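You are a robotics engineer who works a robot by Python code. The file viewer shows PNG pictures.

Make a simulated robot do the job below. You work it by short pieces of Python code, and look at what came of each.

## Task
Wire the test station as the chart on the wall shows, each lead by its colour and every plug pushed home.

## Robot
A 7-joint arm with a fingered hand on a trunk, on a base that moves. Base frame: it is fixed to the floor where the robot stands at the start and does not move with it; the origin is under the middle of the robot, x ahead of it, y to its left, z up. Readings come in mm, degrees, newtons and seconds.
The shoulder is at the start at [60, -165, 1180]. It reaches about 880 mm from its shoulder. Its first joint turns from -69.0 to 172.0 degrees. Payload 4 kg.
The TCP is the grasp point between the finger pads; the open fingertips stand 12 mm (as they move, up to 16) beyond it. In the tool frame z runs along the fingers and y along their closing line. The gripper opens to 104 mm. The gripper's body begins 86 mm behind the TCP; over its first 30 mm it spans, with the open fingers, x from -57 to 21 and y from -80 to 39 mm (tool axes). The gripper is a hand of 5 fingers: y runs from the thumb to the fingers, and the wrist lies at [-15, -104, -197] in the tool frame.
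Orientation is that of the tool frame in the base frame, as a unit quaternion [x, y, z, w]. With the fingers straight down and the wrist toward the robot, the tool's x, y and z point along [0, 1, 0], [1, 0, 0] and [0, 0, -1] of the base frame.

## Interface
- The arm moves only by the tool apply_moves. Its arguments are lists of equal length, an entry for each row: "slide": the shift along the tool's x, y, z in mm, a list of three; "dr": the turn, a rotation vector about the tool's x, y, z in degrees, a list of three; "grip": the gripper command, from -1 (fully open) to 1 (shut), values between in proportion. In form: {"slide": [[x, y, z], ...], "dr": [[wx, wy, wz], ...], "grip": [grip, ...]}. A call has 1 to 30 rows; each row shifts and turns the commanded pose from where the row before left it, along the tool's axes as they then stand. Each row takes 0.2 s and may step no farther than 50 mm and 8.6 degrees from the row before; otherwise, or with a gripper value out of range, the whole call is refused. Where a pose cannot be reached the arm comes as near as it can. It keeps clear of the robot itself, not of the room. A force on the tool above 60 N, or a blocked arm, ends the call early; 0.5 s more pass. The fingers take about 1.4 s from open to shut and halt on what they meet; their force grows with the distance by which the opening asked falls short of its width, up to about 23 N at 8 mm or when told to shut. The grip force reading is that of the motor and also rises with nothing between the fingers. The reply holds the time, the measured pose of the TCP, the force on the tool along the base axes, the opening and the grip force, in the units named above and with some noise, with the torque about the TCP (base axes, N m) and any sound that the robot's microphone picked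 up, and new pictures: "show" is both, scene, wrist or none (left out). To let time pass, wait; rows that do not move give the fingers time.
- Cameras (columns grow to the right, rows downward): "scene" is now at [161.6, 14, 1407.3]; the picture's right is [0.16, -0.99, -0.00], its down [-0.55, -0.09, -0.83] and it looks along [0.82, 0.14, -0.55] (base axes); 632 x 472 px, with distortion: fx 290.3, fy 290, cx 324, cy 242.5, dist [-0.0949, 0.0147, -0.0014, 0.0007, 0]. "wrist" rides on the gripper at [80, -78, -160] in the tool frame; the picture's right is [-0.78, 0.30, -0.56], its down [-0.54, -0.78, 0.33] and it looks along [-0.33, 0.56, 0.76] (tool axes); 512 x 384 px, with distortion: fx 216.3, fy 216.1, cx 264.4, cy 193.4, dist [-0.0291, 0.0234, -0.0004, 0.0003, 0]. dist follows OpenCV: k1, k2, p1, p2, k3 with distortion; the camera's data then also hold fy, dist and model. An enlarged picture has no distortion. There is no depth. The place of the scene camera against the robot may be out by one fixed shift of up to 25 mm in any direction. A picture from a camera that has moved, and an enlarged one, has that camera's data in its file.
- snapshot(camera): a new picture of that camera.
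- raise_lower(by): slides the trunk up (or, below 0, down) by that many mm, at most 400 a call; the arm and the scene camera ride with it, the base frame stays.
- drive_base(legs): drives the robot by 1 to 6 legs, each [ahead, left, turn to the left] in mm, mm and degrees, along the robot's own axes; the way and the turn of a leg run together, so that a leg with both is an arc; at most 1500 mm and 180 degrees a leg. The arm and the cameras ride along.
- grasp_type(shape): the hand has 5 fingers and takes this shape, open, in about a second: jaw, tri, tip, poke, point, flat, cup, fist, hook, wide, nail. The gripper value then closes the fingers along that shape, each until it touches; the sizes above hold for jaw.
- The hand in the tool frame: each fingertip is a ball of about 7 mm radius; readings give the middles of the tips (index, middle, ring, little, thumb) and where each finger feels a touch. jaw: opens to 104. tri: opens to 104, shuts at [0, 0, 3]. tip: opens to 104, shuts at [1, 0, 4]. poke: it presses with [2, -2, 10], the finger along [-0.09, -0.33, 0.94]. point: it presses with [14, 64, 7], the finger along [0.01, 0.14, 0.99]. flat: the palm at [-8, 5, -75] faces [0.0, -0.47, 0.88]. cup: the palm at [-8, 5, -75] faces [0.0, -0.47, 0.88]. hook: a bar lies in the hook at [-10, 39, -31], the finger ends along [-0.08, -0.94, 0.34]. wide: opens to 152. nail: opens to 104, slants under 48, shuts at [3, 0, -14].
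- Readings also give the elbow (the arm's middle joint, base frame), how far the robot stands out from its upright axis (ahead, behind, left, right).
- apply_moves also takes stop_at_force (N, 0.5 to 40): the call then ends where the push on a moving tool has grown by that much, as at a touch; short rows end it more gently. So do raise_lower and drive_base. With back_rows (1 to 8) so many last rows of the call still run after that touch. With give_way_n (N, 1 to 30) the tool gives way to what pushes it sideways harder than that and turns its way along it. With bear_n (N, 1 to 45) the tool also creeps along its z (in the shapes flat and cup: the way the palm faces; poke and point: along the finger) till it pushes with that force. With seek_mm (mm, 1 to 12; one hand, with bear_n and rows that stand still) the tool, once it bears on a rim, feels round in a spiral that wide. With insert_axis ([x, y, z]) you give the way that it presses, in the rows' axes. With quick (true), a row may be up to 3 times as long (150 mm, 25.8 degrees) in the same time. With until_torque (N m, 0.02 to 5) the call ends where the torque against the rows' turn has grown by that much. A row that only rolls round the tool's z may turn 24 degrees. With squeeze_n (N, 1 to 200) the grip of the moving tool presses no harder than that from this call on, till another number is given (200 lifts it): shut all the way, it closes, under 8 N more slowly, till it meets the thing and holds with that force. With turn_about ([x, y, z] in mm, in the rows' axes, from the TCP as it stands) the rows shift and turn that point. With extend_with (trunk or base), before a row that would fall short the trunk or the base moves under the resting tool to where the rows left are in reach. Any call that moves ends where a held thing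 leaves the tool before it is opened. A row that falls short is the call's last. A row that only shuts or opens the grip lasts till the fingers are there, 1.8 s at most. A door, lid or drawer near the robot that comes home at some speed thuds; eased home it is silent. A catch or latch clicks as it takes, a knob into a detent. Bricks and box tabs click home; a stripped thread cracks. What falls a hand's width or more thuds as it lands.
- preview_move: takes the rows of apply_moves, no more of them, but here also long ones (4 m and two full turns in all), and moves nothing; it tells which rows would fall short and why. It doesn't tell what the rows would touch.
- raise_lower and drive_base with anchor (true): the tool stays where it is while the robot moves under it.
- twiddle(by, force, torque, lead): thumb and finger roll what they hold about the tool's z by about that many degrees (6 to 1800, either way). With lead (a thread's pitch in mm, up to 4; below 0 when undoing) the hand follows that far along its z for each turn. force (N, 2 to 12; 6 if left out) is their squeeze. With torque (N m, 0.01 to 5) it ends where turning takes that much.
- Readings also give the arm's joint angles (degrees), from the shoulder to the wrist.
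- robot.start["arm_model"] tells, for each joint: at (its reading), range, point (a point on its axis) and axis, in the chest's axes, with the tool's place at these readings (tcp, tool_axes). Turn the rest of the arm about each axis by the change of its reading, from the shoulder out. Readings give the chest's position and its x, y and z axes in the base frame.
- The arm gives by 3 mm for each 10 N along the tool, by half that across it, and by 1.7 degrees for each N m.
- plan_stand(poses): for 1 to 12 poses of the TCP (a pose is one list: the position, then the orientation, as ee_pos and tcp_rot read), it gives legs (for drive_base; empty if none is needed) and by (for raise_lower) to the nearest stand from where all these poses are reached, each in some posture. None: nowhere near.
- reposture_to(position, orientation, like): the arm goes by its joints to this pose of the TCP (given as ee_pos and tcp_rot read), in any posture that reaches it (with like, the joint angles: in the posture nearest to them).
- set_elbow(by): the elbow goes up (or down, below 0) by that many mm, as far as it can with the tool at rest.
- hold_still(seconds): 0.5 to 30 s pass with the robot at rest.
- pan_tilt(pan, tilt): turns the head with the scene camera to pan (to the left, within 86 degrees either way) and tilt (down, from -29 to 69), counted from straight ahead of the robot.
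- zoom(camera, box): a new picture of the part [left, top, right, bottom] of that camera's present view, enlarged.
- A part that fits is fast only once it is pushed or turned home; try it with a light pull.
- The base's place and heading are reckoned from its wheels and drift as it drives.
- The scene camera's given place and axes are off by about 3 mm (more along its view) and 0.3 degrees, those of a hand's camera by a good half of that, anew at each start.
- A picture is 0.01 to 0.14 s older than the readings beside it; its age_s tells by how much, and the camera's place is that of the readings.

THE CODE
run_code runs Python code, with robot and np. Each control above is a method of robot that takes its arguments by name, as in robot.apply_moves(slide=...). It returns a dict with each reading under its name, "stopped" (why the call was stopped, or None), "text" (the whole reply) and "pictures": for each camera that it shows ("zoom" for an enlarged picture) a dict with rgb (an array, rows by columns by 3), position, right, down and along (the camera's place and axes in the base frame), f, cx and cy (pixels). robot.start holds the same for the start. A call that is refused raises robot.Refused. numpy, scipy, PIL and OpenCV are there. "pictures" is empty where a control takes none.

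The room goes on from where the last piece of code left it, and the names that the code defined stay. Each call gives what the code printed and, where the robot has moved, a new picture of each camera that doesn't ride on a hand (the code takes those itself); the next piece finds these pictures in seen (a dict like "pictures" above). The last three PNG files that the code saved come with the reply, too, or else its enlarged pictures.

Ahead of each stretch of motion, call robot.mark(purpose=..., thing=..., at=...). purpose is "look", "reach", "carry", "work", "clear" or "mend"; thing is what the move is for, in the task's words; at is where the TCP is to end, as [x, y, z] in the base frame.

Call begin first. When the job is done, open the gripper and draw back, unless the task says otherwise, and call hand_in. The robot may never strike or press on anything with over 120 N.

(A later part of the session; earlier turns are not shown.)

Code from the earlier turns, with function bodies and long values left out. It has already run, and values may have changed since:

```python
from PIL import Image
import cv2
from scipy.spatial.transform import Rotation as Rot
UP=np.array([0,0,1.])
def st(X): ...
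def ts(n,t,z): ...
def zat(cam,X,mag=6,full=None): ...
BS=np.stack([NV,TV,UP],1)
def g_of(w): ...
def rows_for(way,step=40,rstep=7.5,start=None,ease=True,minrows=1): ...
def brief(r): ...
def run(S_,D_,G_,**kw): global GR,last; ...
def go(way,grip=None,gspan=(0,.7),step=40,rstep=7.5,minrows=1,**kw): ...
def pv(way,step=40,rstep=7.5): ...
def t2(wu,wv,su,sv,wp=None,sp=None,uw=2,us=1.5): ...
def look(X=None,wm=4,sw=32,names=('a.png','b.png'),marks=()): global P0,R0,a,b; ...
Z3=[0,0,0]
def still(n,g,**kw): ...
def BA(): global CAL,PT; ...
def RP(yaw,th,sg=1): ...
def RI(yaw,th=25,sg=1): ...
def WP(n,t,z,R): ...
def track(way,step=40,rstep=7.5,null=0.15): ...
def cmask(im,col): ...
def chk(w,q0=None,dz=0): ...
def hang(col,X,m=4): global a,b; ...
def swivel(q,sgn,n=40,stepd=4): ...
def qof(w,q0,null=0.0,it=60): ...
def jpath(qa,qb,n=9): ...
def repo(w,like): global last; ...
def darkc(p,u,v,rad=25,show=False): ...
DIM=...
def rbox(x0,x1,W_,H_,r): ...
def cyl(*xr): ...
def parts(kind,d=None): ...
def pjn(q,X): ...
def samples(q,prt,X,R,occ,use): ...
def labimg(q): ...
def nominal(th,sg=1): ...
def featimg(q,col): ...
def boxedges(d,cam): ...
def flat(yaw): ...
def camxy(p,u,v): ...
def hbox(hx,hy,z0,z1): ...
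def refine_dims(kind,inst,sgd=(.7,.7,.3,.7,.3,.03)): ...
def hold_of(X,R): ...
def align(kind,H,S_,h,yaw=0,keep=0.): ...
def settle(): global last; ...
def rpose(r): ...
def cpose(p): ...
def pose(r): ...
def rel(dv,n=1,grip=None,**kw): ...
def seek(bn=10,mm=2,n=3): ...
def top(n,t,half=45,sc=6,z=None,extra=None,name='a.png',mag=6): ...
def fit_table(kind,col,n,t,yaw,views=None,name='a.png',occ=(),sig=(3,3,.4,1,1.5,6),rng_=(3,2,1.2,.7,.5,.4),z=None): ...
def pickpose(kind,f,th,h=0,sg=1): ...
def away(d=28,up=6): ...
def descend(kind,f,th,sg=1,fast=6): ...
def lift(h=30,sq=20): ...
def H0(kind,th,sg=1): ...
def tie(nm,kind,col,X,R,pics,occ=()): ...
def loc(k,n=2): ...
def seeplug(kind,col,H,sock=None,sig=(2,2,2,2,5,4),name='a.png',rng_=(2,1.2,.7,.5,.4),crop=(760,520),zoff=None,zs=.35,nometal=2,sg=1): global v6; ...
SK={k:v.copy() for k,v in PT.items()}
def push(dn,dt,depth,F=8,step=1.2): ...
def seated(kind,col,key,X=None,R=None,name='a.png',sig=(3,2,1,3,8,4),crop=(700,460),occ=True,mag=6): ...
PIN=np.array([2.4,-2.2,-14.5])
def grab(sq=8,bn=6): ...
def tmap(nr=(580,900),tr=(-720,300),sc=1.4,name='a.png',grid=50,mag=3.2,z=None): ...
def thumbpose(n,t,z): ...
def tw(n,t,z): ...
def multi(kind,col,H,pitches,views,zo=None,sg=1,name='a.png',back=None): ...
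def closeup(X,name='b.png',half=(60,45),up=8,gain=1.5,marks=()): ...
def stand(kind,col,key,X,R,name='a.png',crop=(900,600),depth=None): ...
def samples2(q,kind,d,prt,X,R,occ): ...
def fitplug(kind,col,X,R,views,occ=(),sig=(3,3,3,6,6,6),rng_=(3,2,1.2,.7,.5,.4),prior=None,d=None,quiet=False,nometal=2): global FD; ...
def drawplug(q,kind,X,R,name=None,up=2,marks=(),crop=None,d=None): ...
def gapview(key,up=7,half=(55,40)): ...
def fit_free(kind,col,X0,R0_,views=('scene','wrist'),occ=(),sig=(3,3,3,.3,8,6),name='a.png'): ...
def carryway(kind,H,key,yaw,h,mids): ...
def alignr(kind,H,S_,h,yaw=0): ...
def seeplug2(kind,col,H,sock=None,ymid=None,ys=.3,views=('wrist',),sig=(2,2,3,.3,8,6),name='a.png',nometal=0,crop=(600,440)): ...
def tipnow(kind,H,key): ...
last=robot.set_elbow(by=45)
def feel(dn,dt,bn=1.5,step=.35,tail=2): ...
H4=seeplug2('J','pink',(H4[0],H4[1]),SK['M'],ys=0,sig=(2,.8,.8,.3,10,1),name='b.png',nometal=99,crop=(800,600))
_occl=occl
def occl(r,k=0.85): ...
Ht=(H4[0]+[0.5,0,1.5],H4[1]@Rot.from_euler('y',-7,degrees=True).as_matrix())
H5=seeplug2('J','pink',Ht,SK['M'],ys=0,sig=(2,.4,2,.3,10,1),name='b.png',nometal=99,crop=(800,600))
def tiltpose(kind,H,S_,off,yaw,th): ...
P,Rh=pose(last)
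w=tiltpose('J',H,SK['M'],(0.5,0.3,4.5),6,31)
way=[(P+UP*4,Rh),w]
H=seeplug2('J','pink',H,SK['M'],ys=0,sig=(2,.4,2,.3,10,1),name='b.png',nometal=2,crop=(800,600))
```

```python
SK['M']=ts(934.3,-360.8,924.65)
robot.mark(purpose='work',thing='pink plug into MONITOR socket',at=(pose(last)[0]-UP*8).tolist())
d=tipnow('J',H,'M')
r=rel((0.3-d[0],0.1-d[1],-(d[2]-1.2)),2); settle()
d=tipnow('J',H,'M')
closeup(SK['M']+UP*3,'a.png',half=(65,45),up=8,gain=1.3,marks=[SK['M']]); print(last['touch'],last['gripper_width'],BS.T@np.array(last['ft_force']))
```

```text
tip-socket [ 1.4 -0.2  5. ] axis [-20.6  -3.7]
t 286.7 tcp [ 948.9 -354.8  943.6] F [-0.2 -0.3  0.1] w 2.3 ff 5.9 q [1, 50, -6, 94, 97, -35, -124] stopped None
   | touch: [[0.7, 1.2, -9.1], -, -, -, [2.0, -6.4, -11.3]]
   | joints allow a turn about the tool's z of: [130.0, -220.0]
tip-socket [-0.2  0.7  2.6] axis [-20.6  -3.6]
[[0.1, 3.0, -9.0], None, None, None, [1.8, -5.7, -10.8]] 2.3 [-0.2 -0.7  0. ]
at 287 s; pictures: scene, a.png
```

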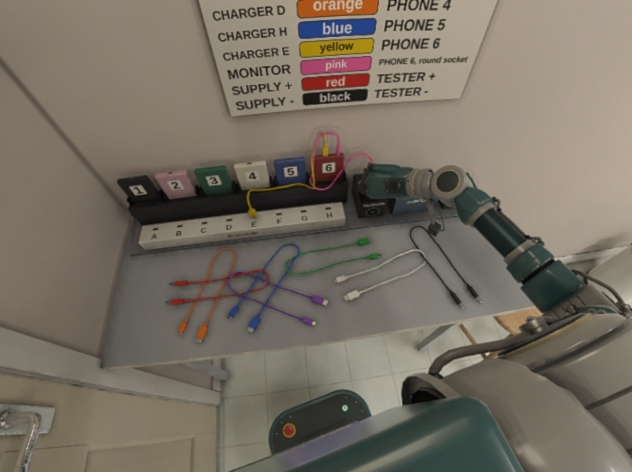

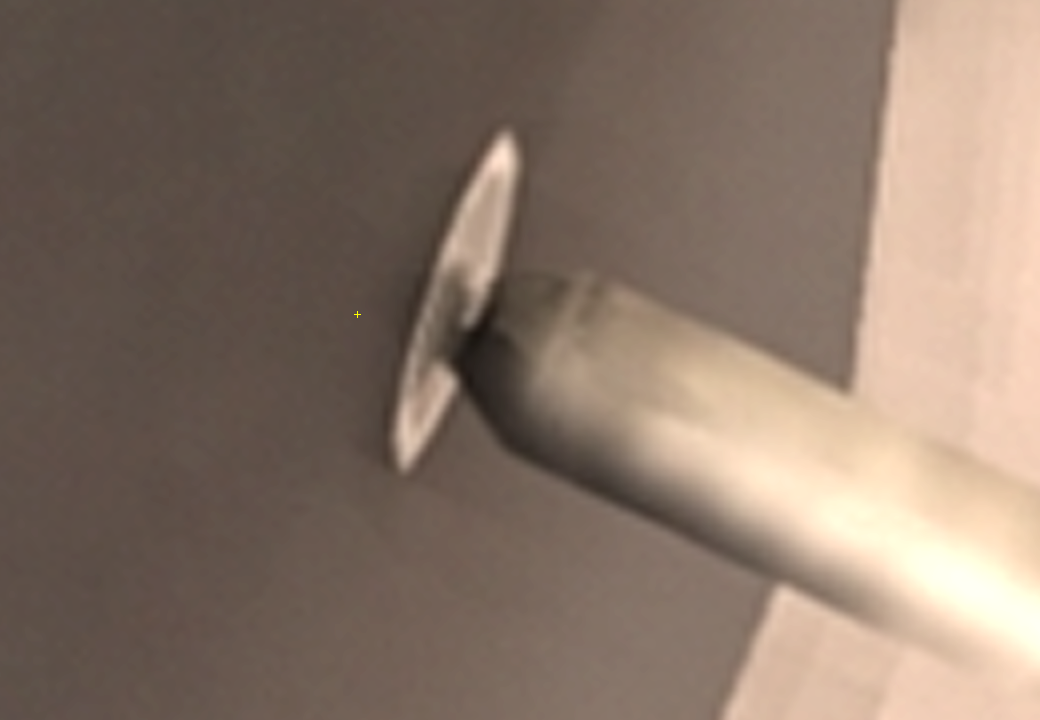

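```python
r=rel((-0.9,0.15,-2.4),3,stop_at_force=3); settle()
closeup(SK['M']+UP*3,'a.png',half=(65,45),up=8,gain=1.3,marks=[SK['M']]); print(last['touch'],last['gripper_width'],BS.T@np.array(last['ft_force']),st(pose(last)[0]))
```

```text
t 288.2 tcp [ 948.4 -355.5  940.5] F [ 0.   0.5 -0.2] w 2.3 ff 5.6 q [0, 50, -6, 94, 97, -35, -125] stopped None
   | touch: [[0.6, 2.0, -9.4], -, -, -, [1.8, -6.3, -10.9]]
   | joints allow a turn about the tool's z of: [130.0, -220.0]
[[0.5, 1.9, -8.4], None, None, None, [1.8, -6.6, -11.5]] 2.2 [0.3 0.1 1.3] [ 948.3 -355.5  940.3]
at 289 s; pictures: scene, a.png
```

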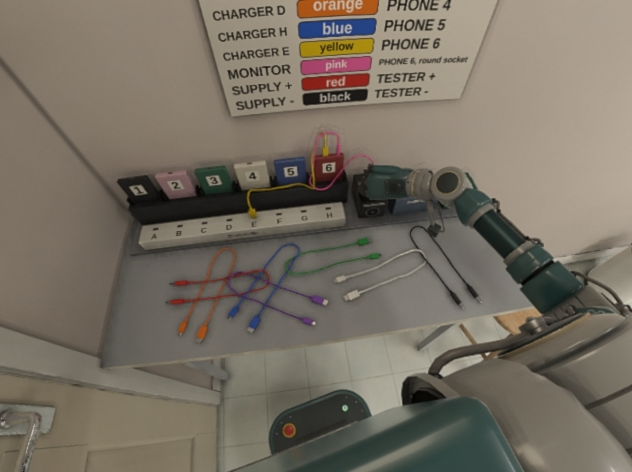

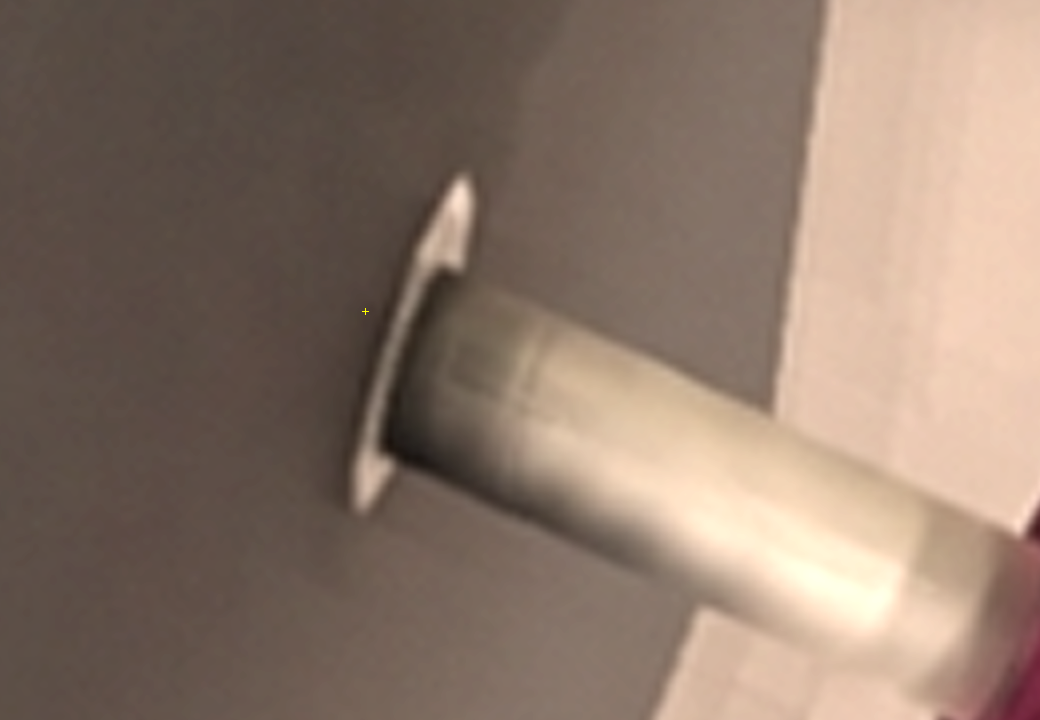

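```python
def upright(kind,H,depth,sink,n=6,F=4,frac=1.0,dyaw=0):
    """rotate about the mouth (depth mm behind the tip) till the plug is upright; relative rows"""
    P,Rh=pose(last); ax=Rh@H[1][:,0]; c=P+Rh@(H[0]+H[1][:,0]*(DIM[kind]['l']-depth))
    rv=np.cross(ax,-UP); rv=rv/np.linalg.norm(rv)*np.arccos(-ax[2])*frac+UP*np.radians(dyaw)
    PP=[P];RR=[Rh]
    for i in range(1,n+1):
        Q=Rot.from_rotvec(rv*i/n).as_matrix(); PP.append(c+Q@(P-c)-UP*sink*(i/n)**2); RR.append(Q@Rh)
    S_=[RR[i].T@(PP[i+1]-PP[i]) for i in range(n)]; D_=[np.degrees(Rot.from_matrix(RR[i].T@RR[i+1]).as_rotvec()) for i in range(n)]
    return run(S_,D_,[1]*n,**({'stop_at_force':F} if F else {}))
r=upright('J',H,1.5,2.5,F=4); settle()
H=seeplug2('J','pink',H,SK['M'],ys=0,sig=(2,.4,1,.3,10,1),name='b.png',nometal=99,crop=(800,600)); print(last['touch'],last['gripper_width'],BS.T@np.array(last['ft_force']))
```

```text
t 290.3 tcp [ 942.4 -356.5  940.7] F [0.6 0.5 1. ] w 2.3 ff 6.0 q [-6, 30, 10, 90, 112, -40, -167] stopped None
   | touch: [[0.8, 1.6, -8.7], -, -, -, [-0.4, -6.3, -9.0]]
   | joints allow a turn about the tool's z of: [120.0, -240.0]
fit d [-2.9 -0.4  0.8 -0.  -0.7  0.1] n 26 med 0.26 px
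in tool [ 5.  -3.9 -6.6] at pinch [ 0.2 -3.7 -7.4] axis [56.4 -1.4 10. ] tip in tool [18.7 -4.2 -4.2] | tip [ 935.7 -360.9  923. ] axis n,t deg [0.7 0.1] ('tip-socket', array([ 1.4, -0.1, -1.7]))
[[0.8, 3.0, -8.5], None, None, None, [-0.4, -6.8, -9.3]] 2.3 [-0.6  0.3  0.9]
at 291 s; pictures: scene, b.png
```

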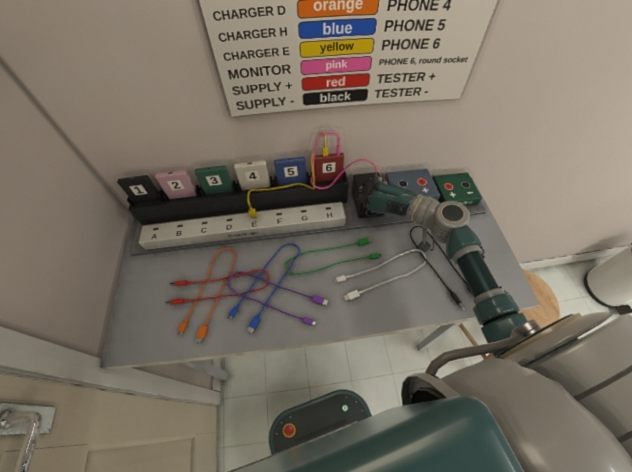

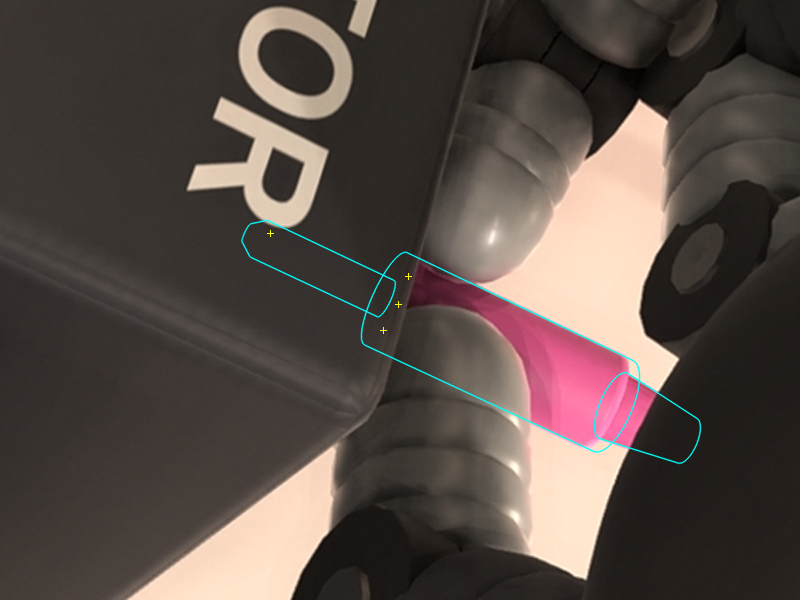

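```python
r=push(0,0,5,F=3,step=1.0); settle()
H=seeplug2('J','pink',(H[0]+H[1][:,0]*1.2,H[1]),SK['M'],ys=0,sig=(1,.4,1,.3,10,1),name='b.png',nometal=99,crop=(800,600)); print(last['touch'],last['gripper_width'],BS.T@np.array(last['ft_force']))
```

```text
t 292.1 tcp [ 941.8 -355.7  938.5] F [-1.7  0.6  2.9] w 2.3 ff 6.0 q [-6, 30, 10, 90, 112, -40, -168] stopped None
   | touch: [[1.8, 1.2, -8.6], -, -, -, [-2.2, -7.1, -8.3]]
   | joints allow a turn about the tool's z of: [120.0, -240.0]
fit d [-0.5 -0.2  0.2  0.   1.3  0.3] n 18 med 0.22 px
in tool [ 5.6 -4.1 -6.3] at pinch [-0.5 -3.9 -7.3] axis [56.6 -1.1  8.7] tip in tool [19.4 -4.3 -4.2] | tip [ 934.9 -359.6  918.7] axis n,t deg [-0.5  0.3] ('tip-socket', array([ 0.6,  1.2, -6. ]))
[[0.8, 1.1, -9.4], None, None, None, [-1.9, -6.9, -9.4]] 2.5 [0.3 1.  2.2]
at 293 s; pictures: scene, b.png
```

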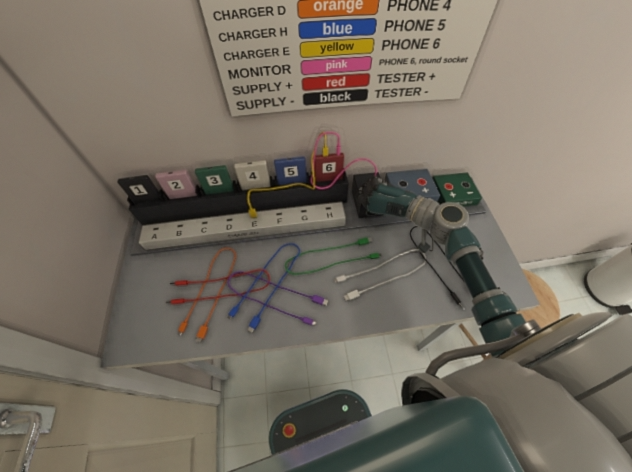

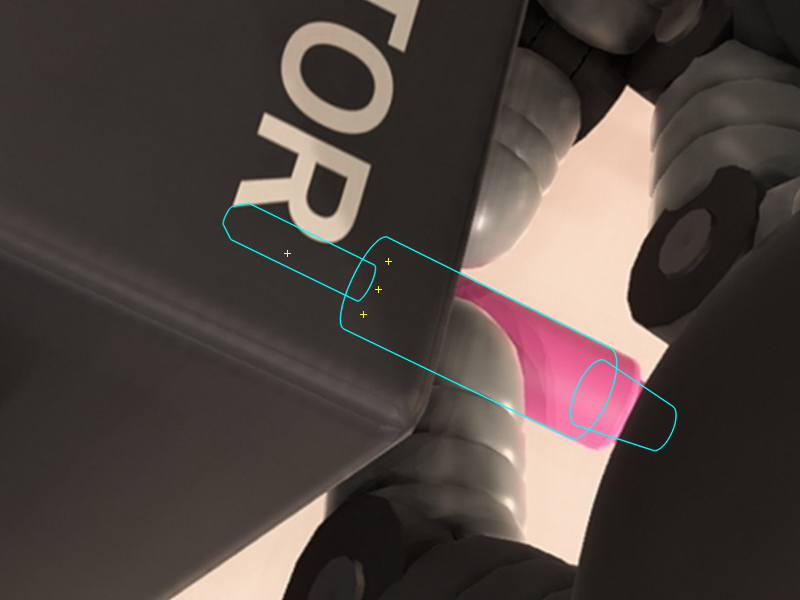

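```python
P,Rh=pose(last); Xp=P+Rh@np.array([3.3,-4.1,-6.7]); Rp=Rh@H[1]
nk=Xp-Rp[:,0]*30; Rn=RI(6,17); w=(nk-Rn@np.array([2.4,-2.9,-13.2]),Rn)
robot.mark(purpose='reach',thing='neck of pink plug in MONITOR',at=w[0].tolist())
r=still(1,g_of(17))
r=go([w],step=10,rstep=4); settle()
X,R=stand('J','pink','M',Xp,Rp)
```

```text
t 294.3 tcp [ 941.6 -356.7  935.8] F [-0.  -0.7  0.6] w 17.0 ff 0.1 q [-6, 30, 10, 89, 112, -40, -168] stopped None
   | mean force: [-0.39, 0.26, 0.52]
   | joints allow a turn about the tool's z of: [120.0, -240.0]
t 295.4 tcp [ 948.4 -354.2  962.7] F [ 0.6  0.6 -0.1] w 17.0 ff 0.1 q [-5, 42, 3, 95, 106, -33, -147] stopped None
   | joints allow a turn about the tool's z of: [120.0, -230.0]
   rows 3 err [ 0.2  1.5 -0.7] [0.3 0.1 0. ]
fit d [ 0.3 -1.8 -0.1  0.   2.1  1.1] n 89 med 0.22 px
M front-socket [ 0.8 -0.8  9.9] axis n,t deg [-2.7  1.2] | neck-socket [ 2.2 -1.4 39.9] neck-pin [ 1.2 -2.9 -1.2] in tool [ 0.9 -3.   1.1]
at 296 s; pictures: scene, a.png
```

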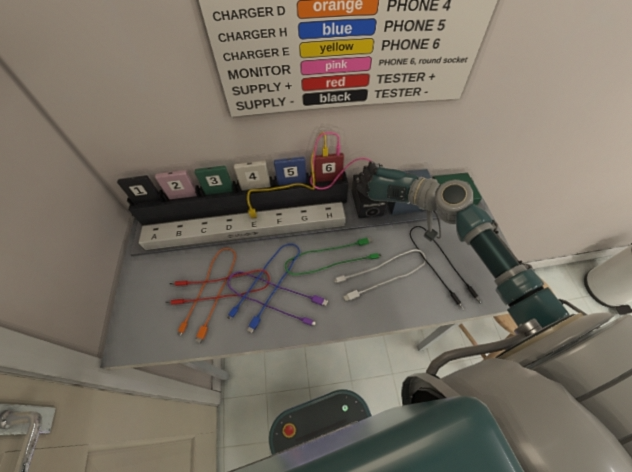

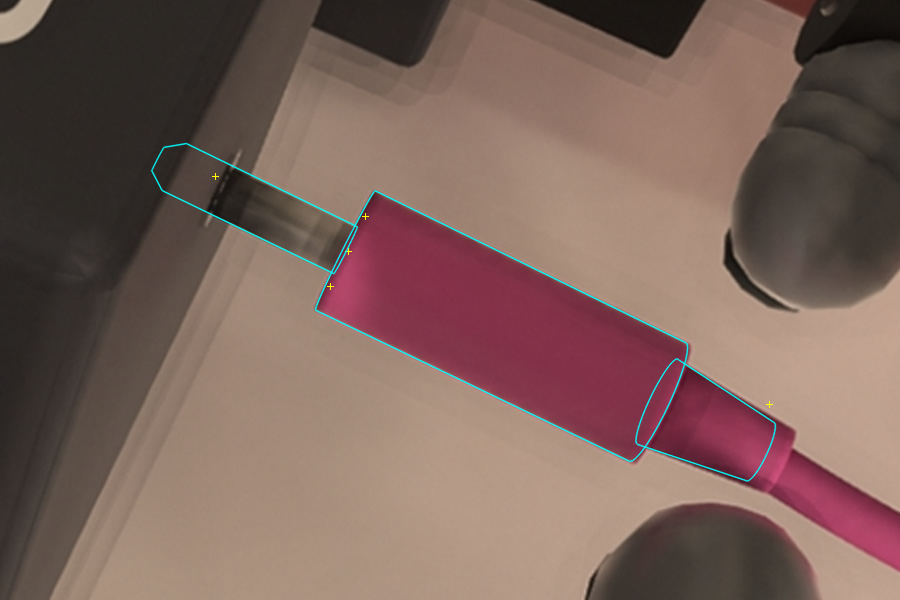

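```python
r=run([[0.9,-1.8,0.7]],[Z3],[g_of(12)])
r=still(1,1.0,squeeze_n=4); settle()
print(last['touch'],last['fingertips'][0],last['fingertips'][4],BS.T@np.array(last['ft_force']))
X,R=stand('J','pink','M',X,R)
```

```text
t 296.6 tcp [ 950.9 -357.   963.1] F [-0.5  0.9  0.4] w 14.7 ff 2.7 q [-5, 42, 3, 94, 107, -34, -148] stopped None
   | joints allow a turn about the tool's z of: [120.0, -230.0]
t 297.7 tcp [ 950.8 -356.8  963.2] F [-0.   0.2  0.1] w 0.7 ff 3.8 q [-5, 42, 3, 94, 107, -34, -148] stopped None
   | mean force: [-0.06, 0.22, 0.16]
   | touch: [[5.7, 0.8, -14.6], -, -, -, [3.9, -3.5, -17.2]]
   | joints allow a turn about the tool's z of: [120.0, -230.0]
[[5.8, 1.4, -15.4], None, None, None, [4.4, -4.3, -16.8]] [3.9, 5.4, -12.5] [3.4, -10.1, -15.2] [-0.2 -1.2  0.5]
fit d [-0.3  0.7 -0.2  0.  -0.2 -1.5] n 68 med 0.19 px
M front-socket [ 0.5 -0.1 10.3] axis n,t deg [-2.4 -0.3] | neck-socket [ 1.8  0.  40.3] neck-pin [-0.5 -0.3 -0.4] in tool [ 0.5 -0.3 -0.4]
at 298 s; pictures: scene, a.png
```

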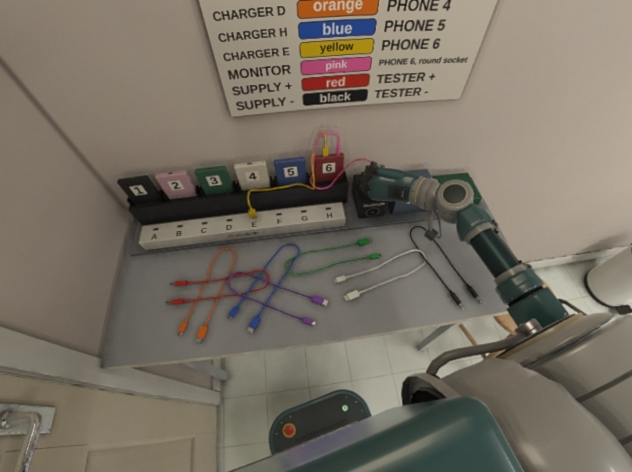

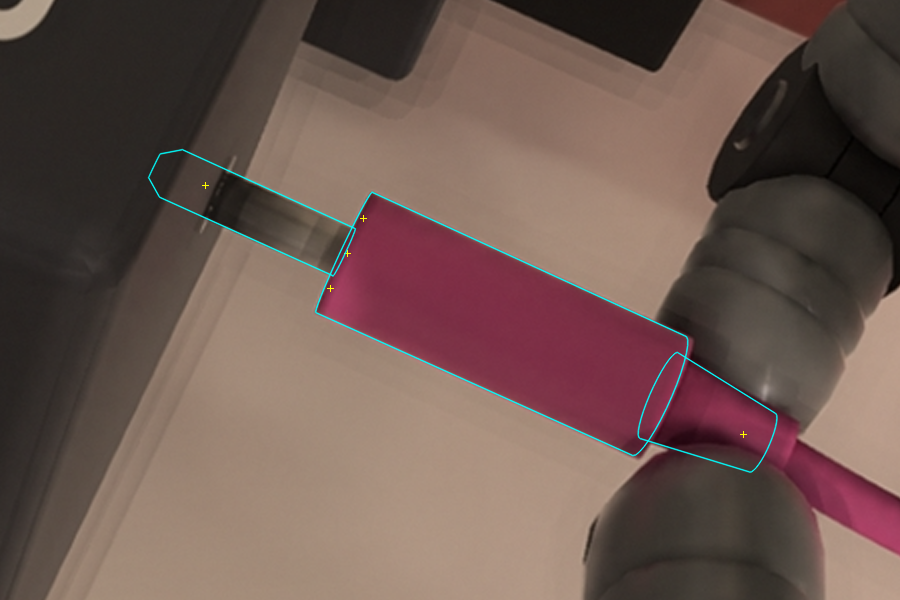

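```python
r=run([[0,0,0],[0.6,0.4,-2.9],[0,0,0]],[Z3]*3,[g_of(8),g_of(8),1.0],squeeze_n=4); settle()
print(last['touch'],last['fingertips'][0],last['fingertips'][4],BS.T@np.array(last['ft_force']))
X,R=stand('J','pink','M',X,R)
```

```text
t 300.4 tcp [ 946.9 -356.1  963.7] F [-0.1  0.1 -0.1] w 2.2 ff 4.4 q [-5, 42, 3, 95, 106, -34, -148] stopped None
   | touch: [[5.5, 2.4, -13.7], -, -, -, [3.3, -4.2, -15.8]]
   | joints allow a turn about the tool's z of: [120.0, -230.0]
[[4.4, 1.9, -13.7], None, None, None, [3.3, -3.9, -15.3]] [4.3, 6.8, -14.1] [3.4, -10.1, -15.2] [ 0.6 -0.1  0.6]
fit d [-0.2  0.9 -0.6  0.  -1.5 -1.8] n 71 med 0.17 px
M front-socket [-0.1  0.7 10.5] axis n,t deg [-0.7 -1.9] | neck-socket [ 0.2  1.7 40.5] neck-pin [ 1.8  0.8 -0.5] in tool [-0.1  0.6  2. ]
at 301 s; pictures: scene, a.png
```

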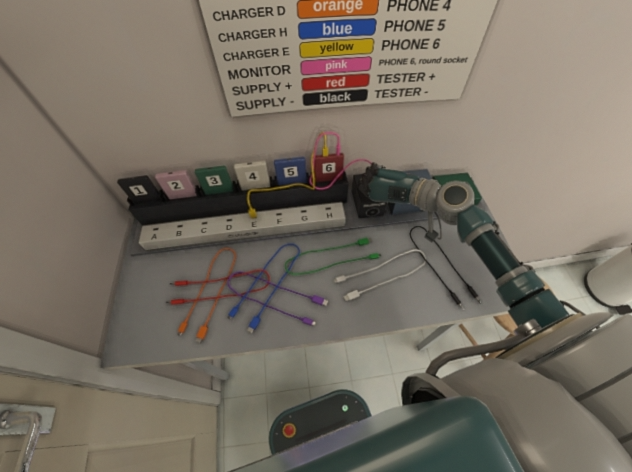

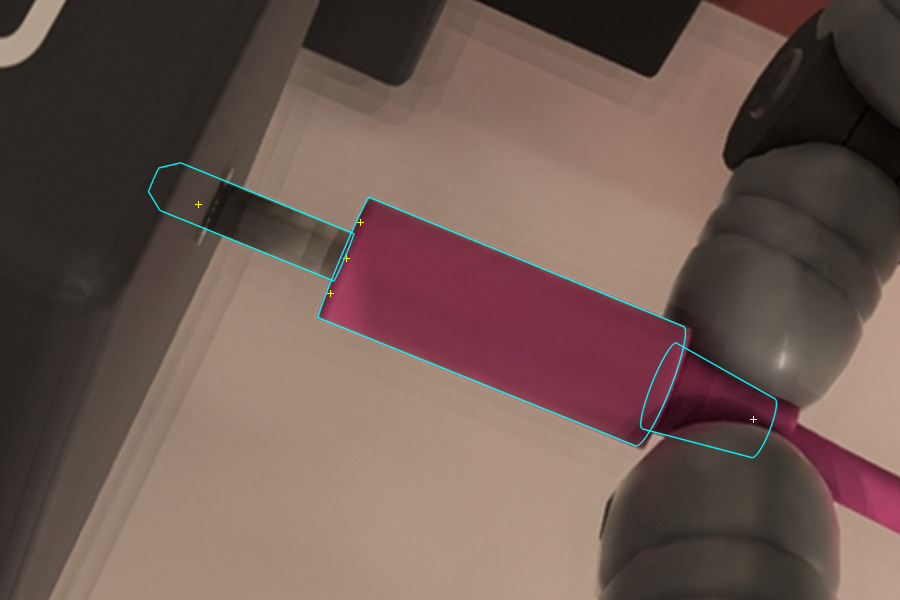

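```python
P,_R=pose(last)
robot.mark(purpose='work',thing='press pink plug home in MONITOR',at=(P-UP*10).tolist())
def home(dn,dt,depth,F=14,sq=10,step=1.4):
    Rr=rpose(last)[1]; n=int(np.ceil((depth-1.6)/step))
    L=[(dn*.6,dt*.6,-0.6),(dn*.4,dt*.4,-1.0)]+[(0,0,-(depth-1.6)/n)]*n
    rows=[Rr.T@(BS@np.array(d)) for d in L]
    r=run(rows,[Z3]*len(rows),[1]*len(rows),stop_at_force=F,squeeze_n=sq); return r
r=home(0.3,-0.9,19,F=15); settle(); print(last['touch'],BS.T@np.array(last['ft_force']))
X,R=stand('J','pink','M',X-UP*9,R)
```

```text
t 304.2 tcp [ 948.9 -357.6  956.2] F [1.5 1.8 4.2] w 0.7 ff 10.0 q [-5, 40, 4, 94, 107, -35, -150] stopped stopped in row 14: the force on the tool changed by as much as was asked; the commanded pose now lies on the row's line, as far along as the tool got
   | touch: [[5.2, 3.1, -12.9], -, -, -, [2.4, -3.5, -15.1]]
   | joints allow a turn about the tool's z of: [120.0, -230.0]
   | stopped in row 14: the force on the tool changed by as much as was asked; the commanded pose now lies on the row's line, as far along as the tool got
[[5.1, 2.8, -13.2], None, None, None, [1.7, -3.2, -15.6]] [0.4 2.2 3.9]
fit d [-1.6 -1.2  0.2  0.  -0.4  1.3] n 68 med 0.08 px
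M front-socket [ 0.3 -0.4  3.1] axis n,t deg [-0.4 -0.6] | neck-socket [ 0.5 -0.1 33.1] neck-pin [0.8 0.4 0.9] in tool [-1.1  0.4  0.5]
at 305 s; pictures: scene, a.png
```

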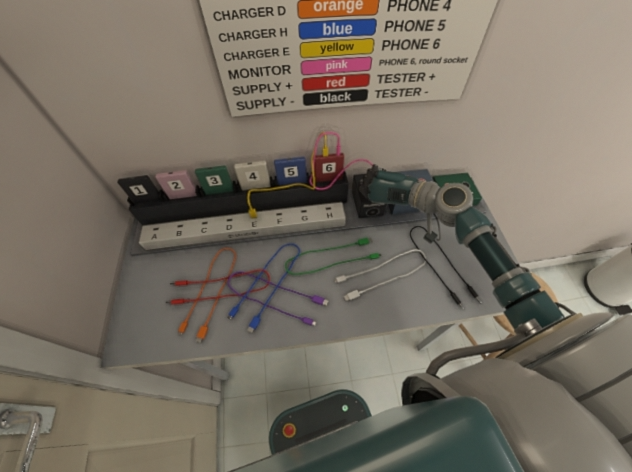

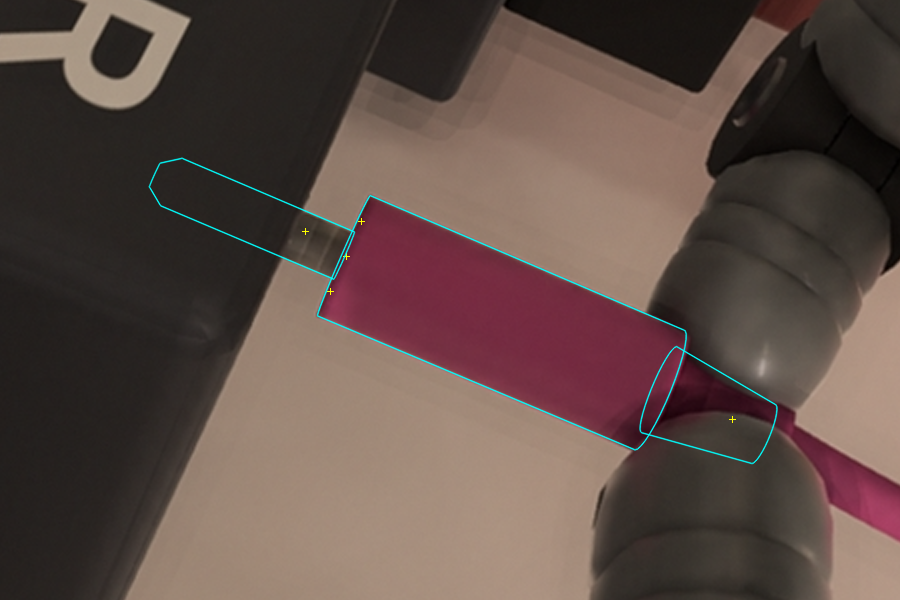

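```python
r=home(0.4,1.1,15,F=17,sq=12); settle(); print(last['touch'],BS.T@np.array(last['ft_force']))
X,R=stand('J','pink','M',X-UP*3,R)
```

```text
t 307.4 tcp [ 947.6 -356.1  946.8] F [ 0.7  2.2 15.3] w 0.6 ff 12.1 q [-5, 39, 4, 92, 107, -36, -152] stopped None
   | touch: [[6.0, 2.9, -12.7], -, -, -, [0.9, -3.6, -15.9]]
   | joints allow a turn about the tool's z of: [120.0, -230.0]
   | heard: snap
[[6.2, 2.8, -12.9], None, None, None, [0.1, -4.5, -15.0]] [ 1.2  1.6 15.8]
fit d [-3.8  0.7 -0.1  0.   2.8 -2.4] n 68 med 0.27 px
M front-socket [0.1 0.3 3.9] axis n,t deg [-3.  -3.2] | neck-socket [ 1.7  2.  33.8] neck-pin [2.6 1.  9.9] in tool [-10.2   0.8  -0.2]
at 308 s; pictures: scene, a.png
```

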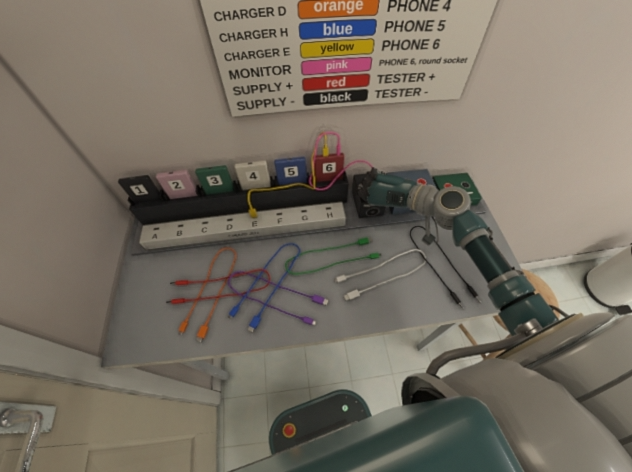

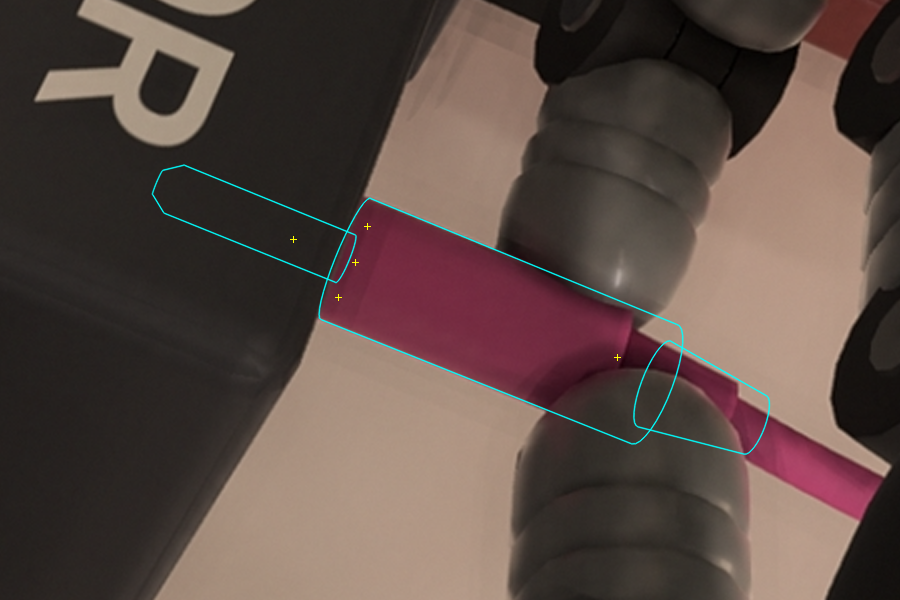

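```python
P,_R=pose(last)
robot.mark(purpose='work',thing='light pull on pink plug in MONITOR',at=(P+UP*5).tolist())
def tug(extra=3.0,c=0.55):
    F=(BS.T@np.array(last['ft_force']))[2]; d=F*c; Rr=rpose(last)[1]
    n1=max(int(np.ceil(d/3)),1); L=[d/n1]*n1+[1.0]*int(round(extra))
    r=run([Rr.T@(UP*l) for l in L],[Z3]*len(L),[1]*len(L)); settle(); print('pull',BS.T@np.array(last['ft_force']),[l for l in last['text'].split('\n') if 'mean' in l],last['touch']); return r
tug(3)
closeup(SK['M']+UP*14,'a.png',half=(150,105),up=3,gain=1.5)
```

```text
t 309.2 tcp [ 948.  -356.4  950. ] F [-0.5  2.3 -1.2] w 0.4 ff 12.0 q [-5, 39, 4, 93, 106, -35, -150] stopped None
   | touch: [[5.5, 3.2, -13.2], -, -, -, [2.1, -3.5, -15.2]]
   | joints allow a turn about the tool's z of: [120.0, -230.0]
pull [-0.   2.4  0.5] ['mean force: [0.41, 1.32, 0.09]'] [[7.3, 3.4, -12.0], None, None, None, [1.8, -4.3, -15.5]]
at 310 s; pictures: scene, a.png
```

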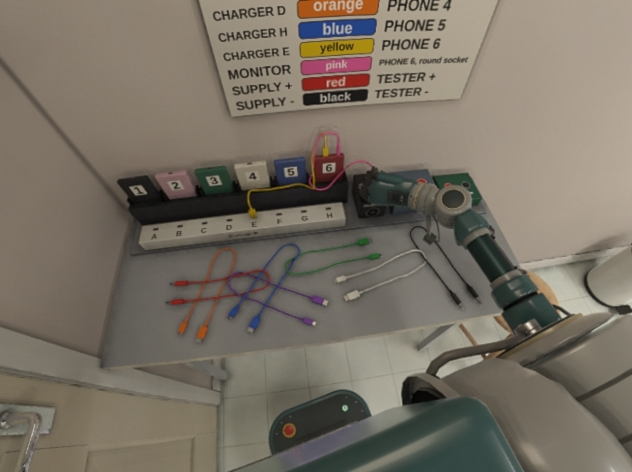

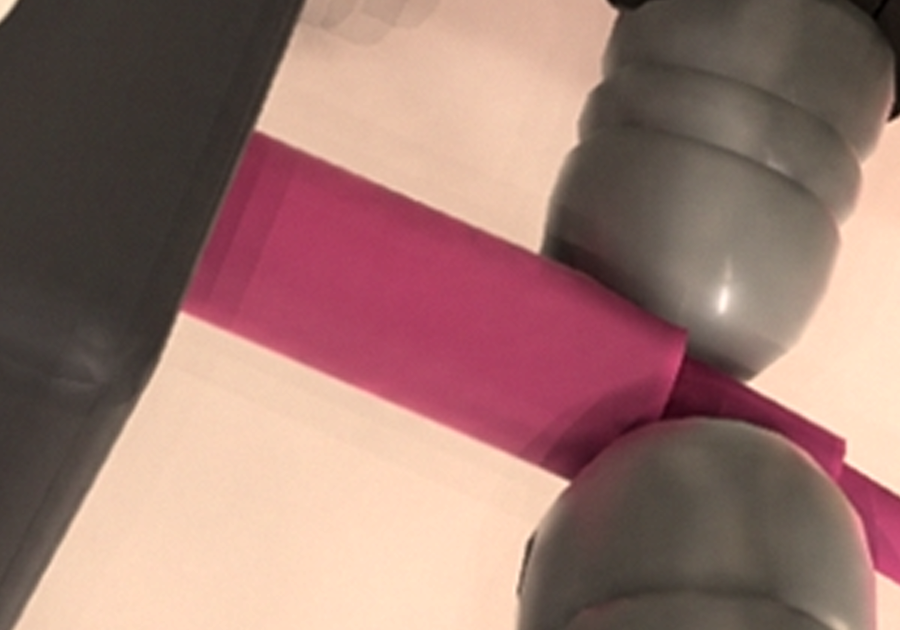

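```python
r=rel((0,0.4,4),4,stop_at_force=3); settle(); print([l for l in last['text'].split('\n') if 'mean' in l],last['touch'])
closeup(SK['M']+UP*14,'a.png',half=(150,105),up=3,gain=1.5)
tmap(nr=(600,900),tr=(-300,240),sc=2.2,name='b.png')
```

```text
t 311.0 tcp [ 948.2 -355.   958.4] F [0.6 2.5 0.5] w 0.0 ff 11.3 q [-5, 40, 4, 94, 106, -35, -149] stopped None
   | touch: [[10.3, 2.6, -12.4], -, -, -, [4.9, -3.8, -13.4]]
   | joints allow a turn about the tool's z of: [120.0, -230.0]
['mean force: [0.47, 3.77, 2.81]'] [[12.7, 2.5, -10.7], None, None, None, [6.0, -3.2, -14.6]]
at 312 s; pictures: scene, a.png, b.png
```

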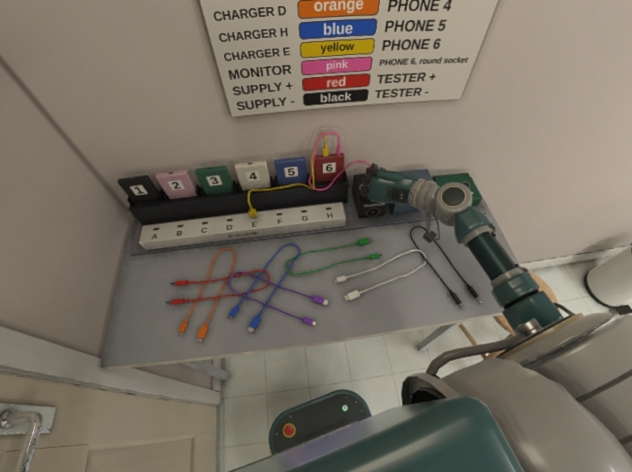

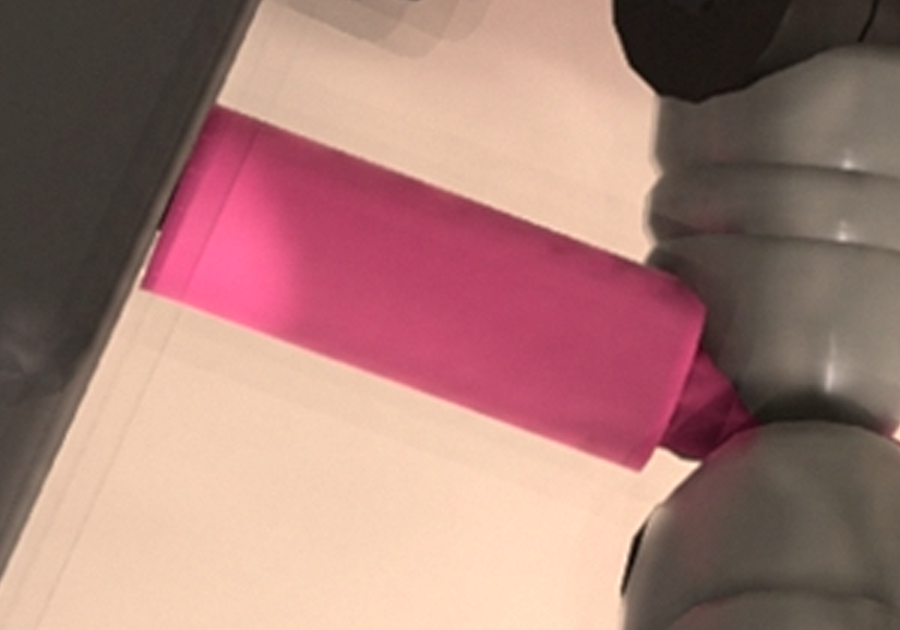

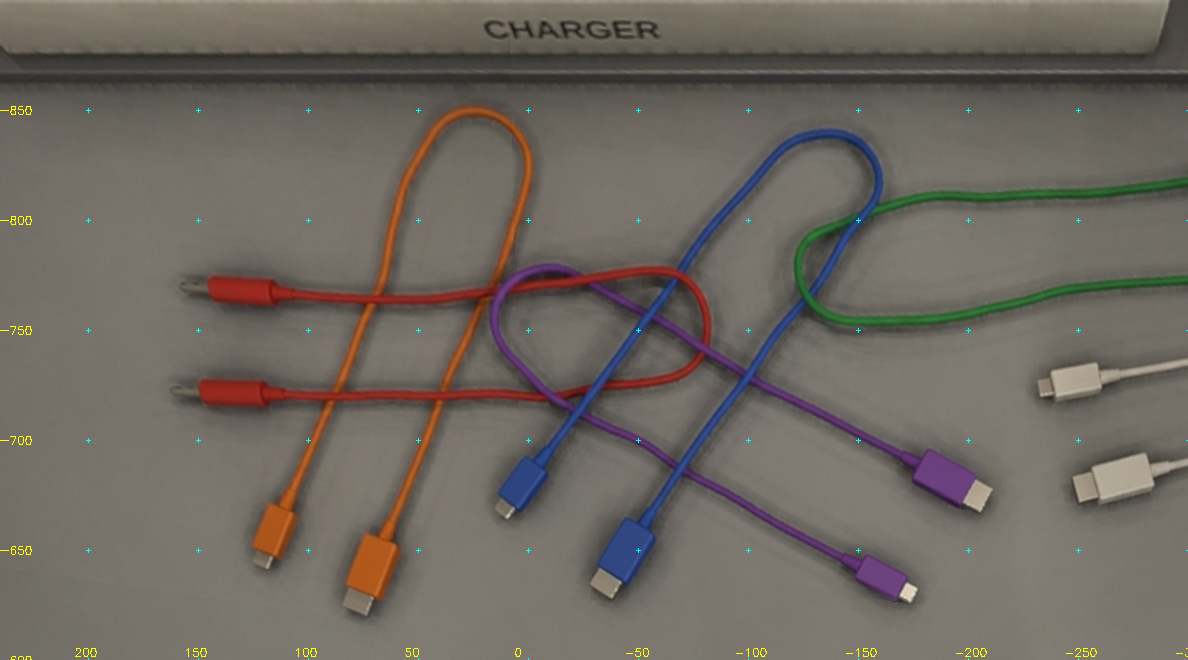

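```python
r=still(1,g_of(14)); settle()
X,R=stand('J','pink','M',SK['M']+UP*1.2,R)
closeup(SK['M']+UP*2,'b.png',half=(65,45),up=8,gain=1.5)
```

```text
t 313.4 tcp [ 950.1 -355.   959.2] F [ 0.2 -0.2 -0.2] w 14.7 ff 0.1 q [-5, 40, 4, 94, 106, -35, -149] stopped None
   | mean force: [0.22, 0.3, -1.01]
   | joints allow a turn about the tool's z of: [120.0, -230.0]
fit d [ 0.4  0.1  0.1  0.   1.8 -0.8] n 117 med 0.34 px
M front-socket [0.1 0.1 0.8] axis n,t deg [-4.7 -4.2] | neck-socket [ 2.6  2.3 30.6] neck-pin [ 1.1  0.2 -5.5] in tool [5.  0.  2.6]
at 314 s; pictures: scene, a.png, b.png
```

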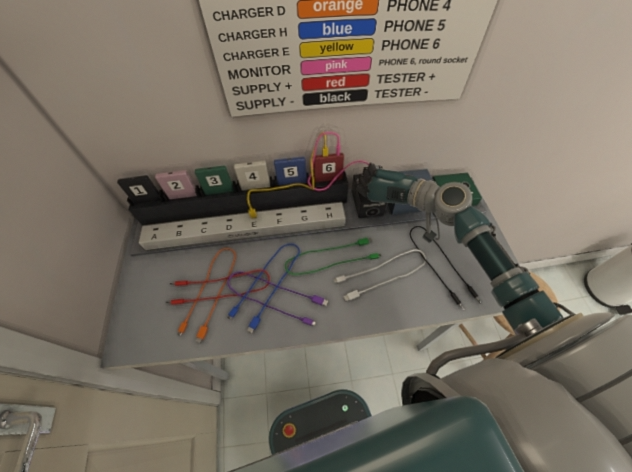

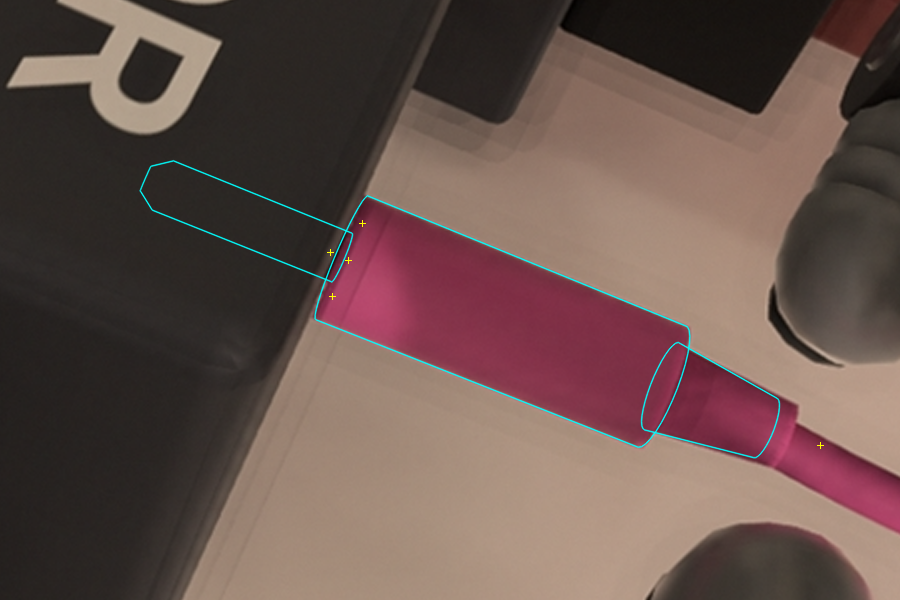

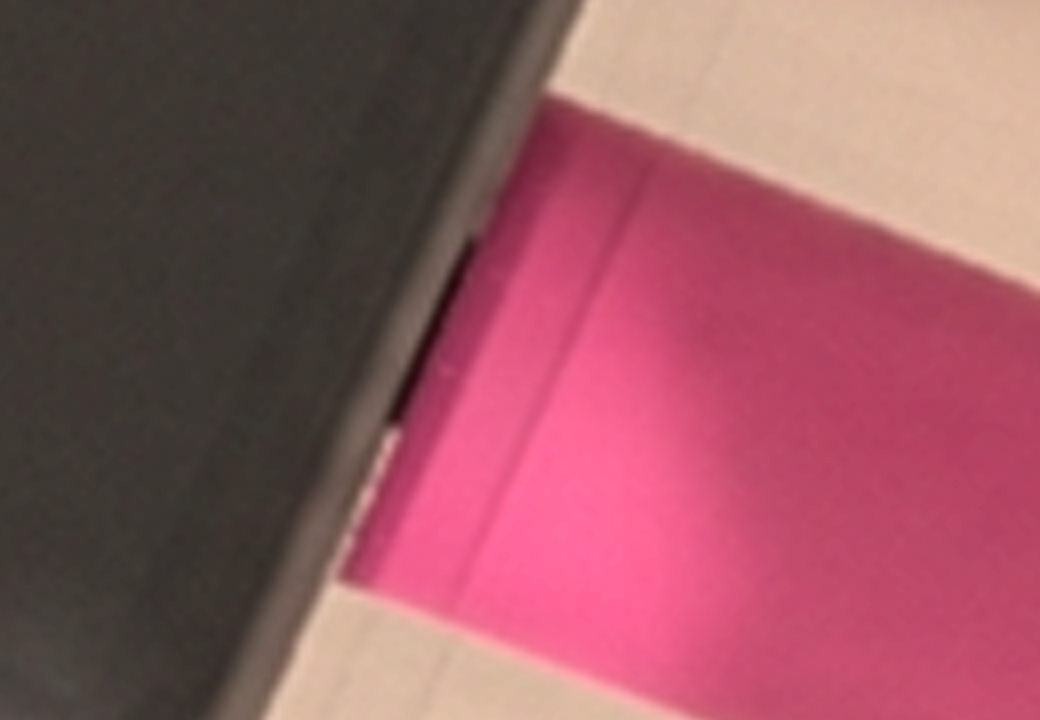

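```python
p=zat('scene',ts(750,-25,855),6); Image.fromarray(cv2.resize(np.asarray(p['rgb']),None,fx=2,fy=2,interpolation=cv2.INTER_CUBIC)).save('a.png')
p=zat('scene',ts(780,-130,855),6); Image.fromarray(cv2.resize(np.asarray(p['rgb']),None,fx=2,fy=2,interpolation=cv2.INTER_CUBIC)).save('b.png')
tmap(nr=(580,900),tr=(-720,300),sc=1.4,name='c.png')
```

```text
at 314 s; pictures: a.png, b.png, c.png
```

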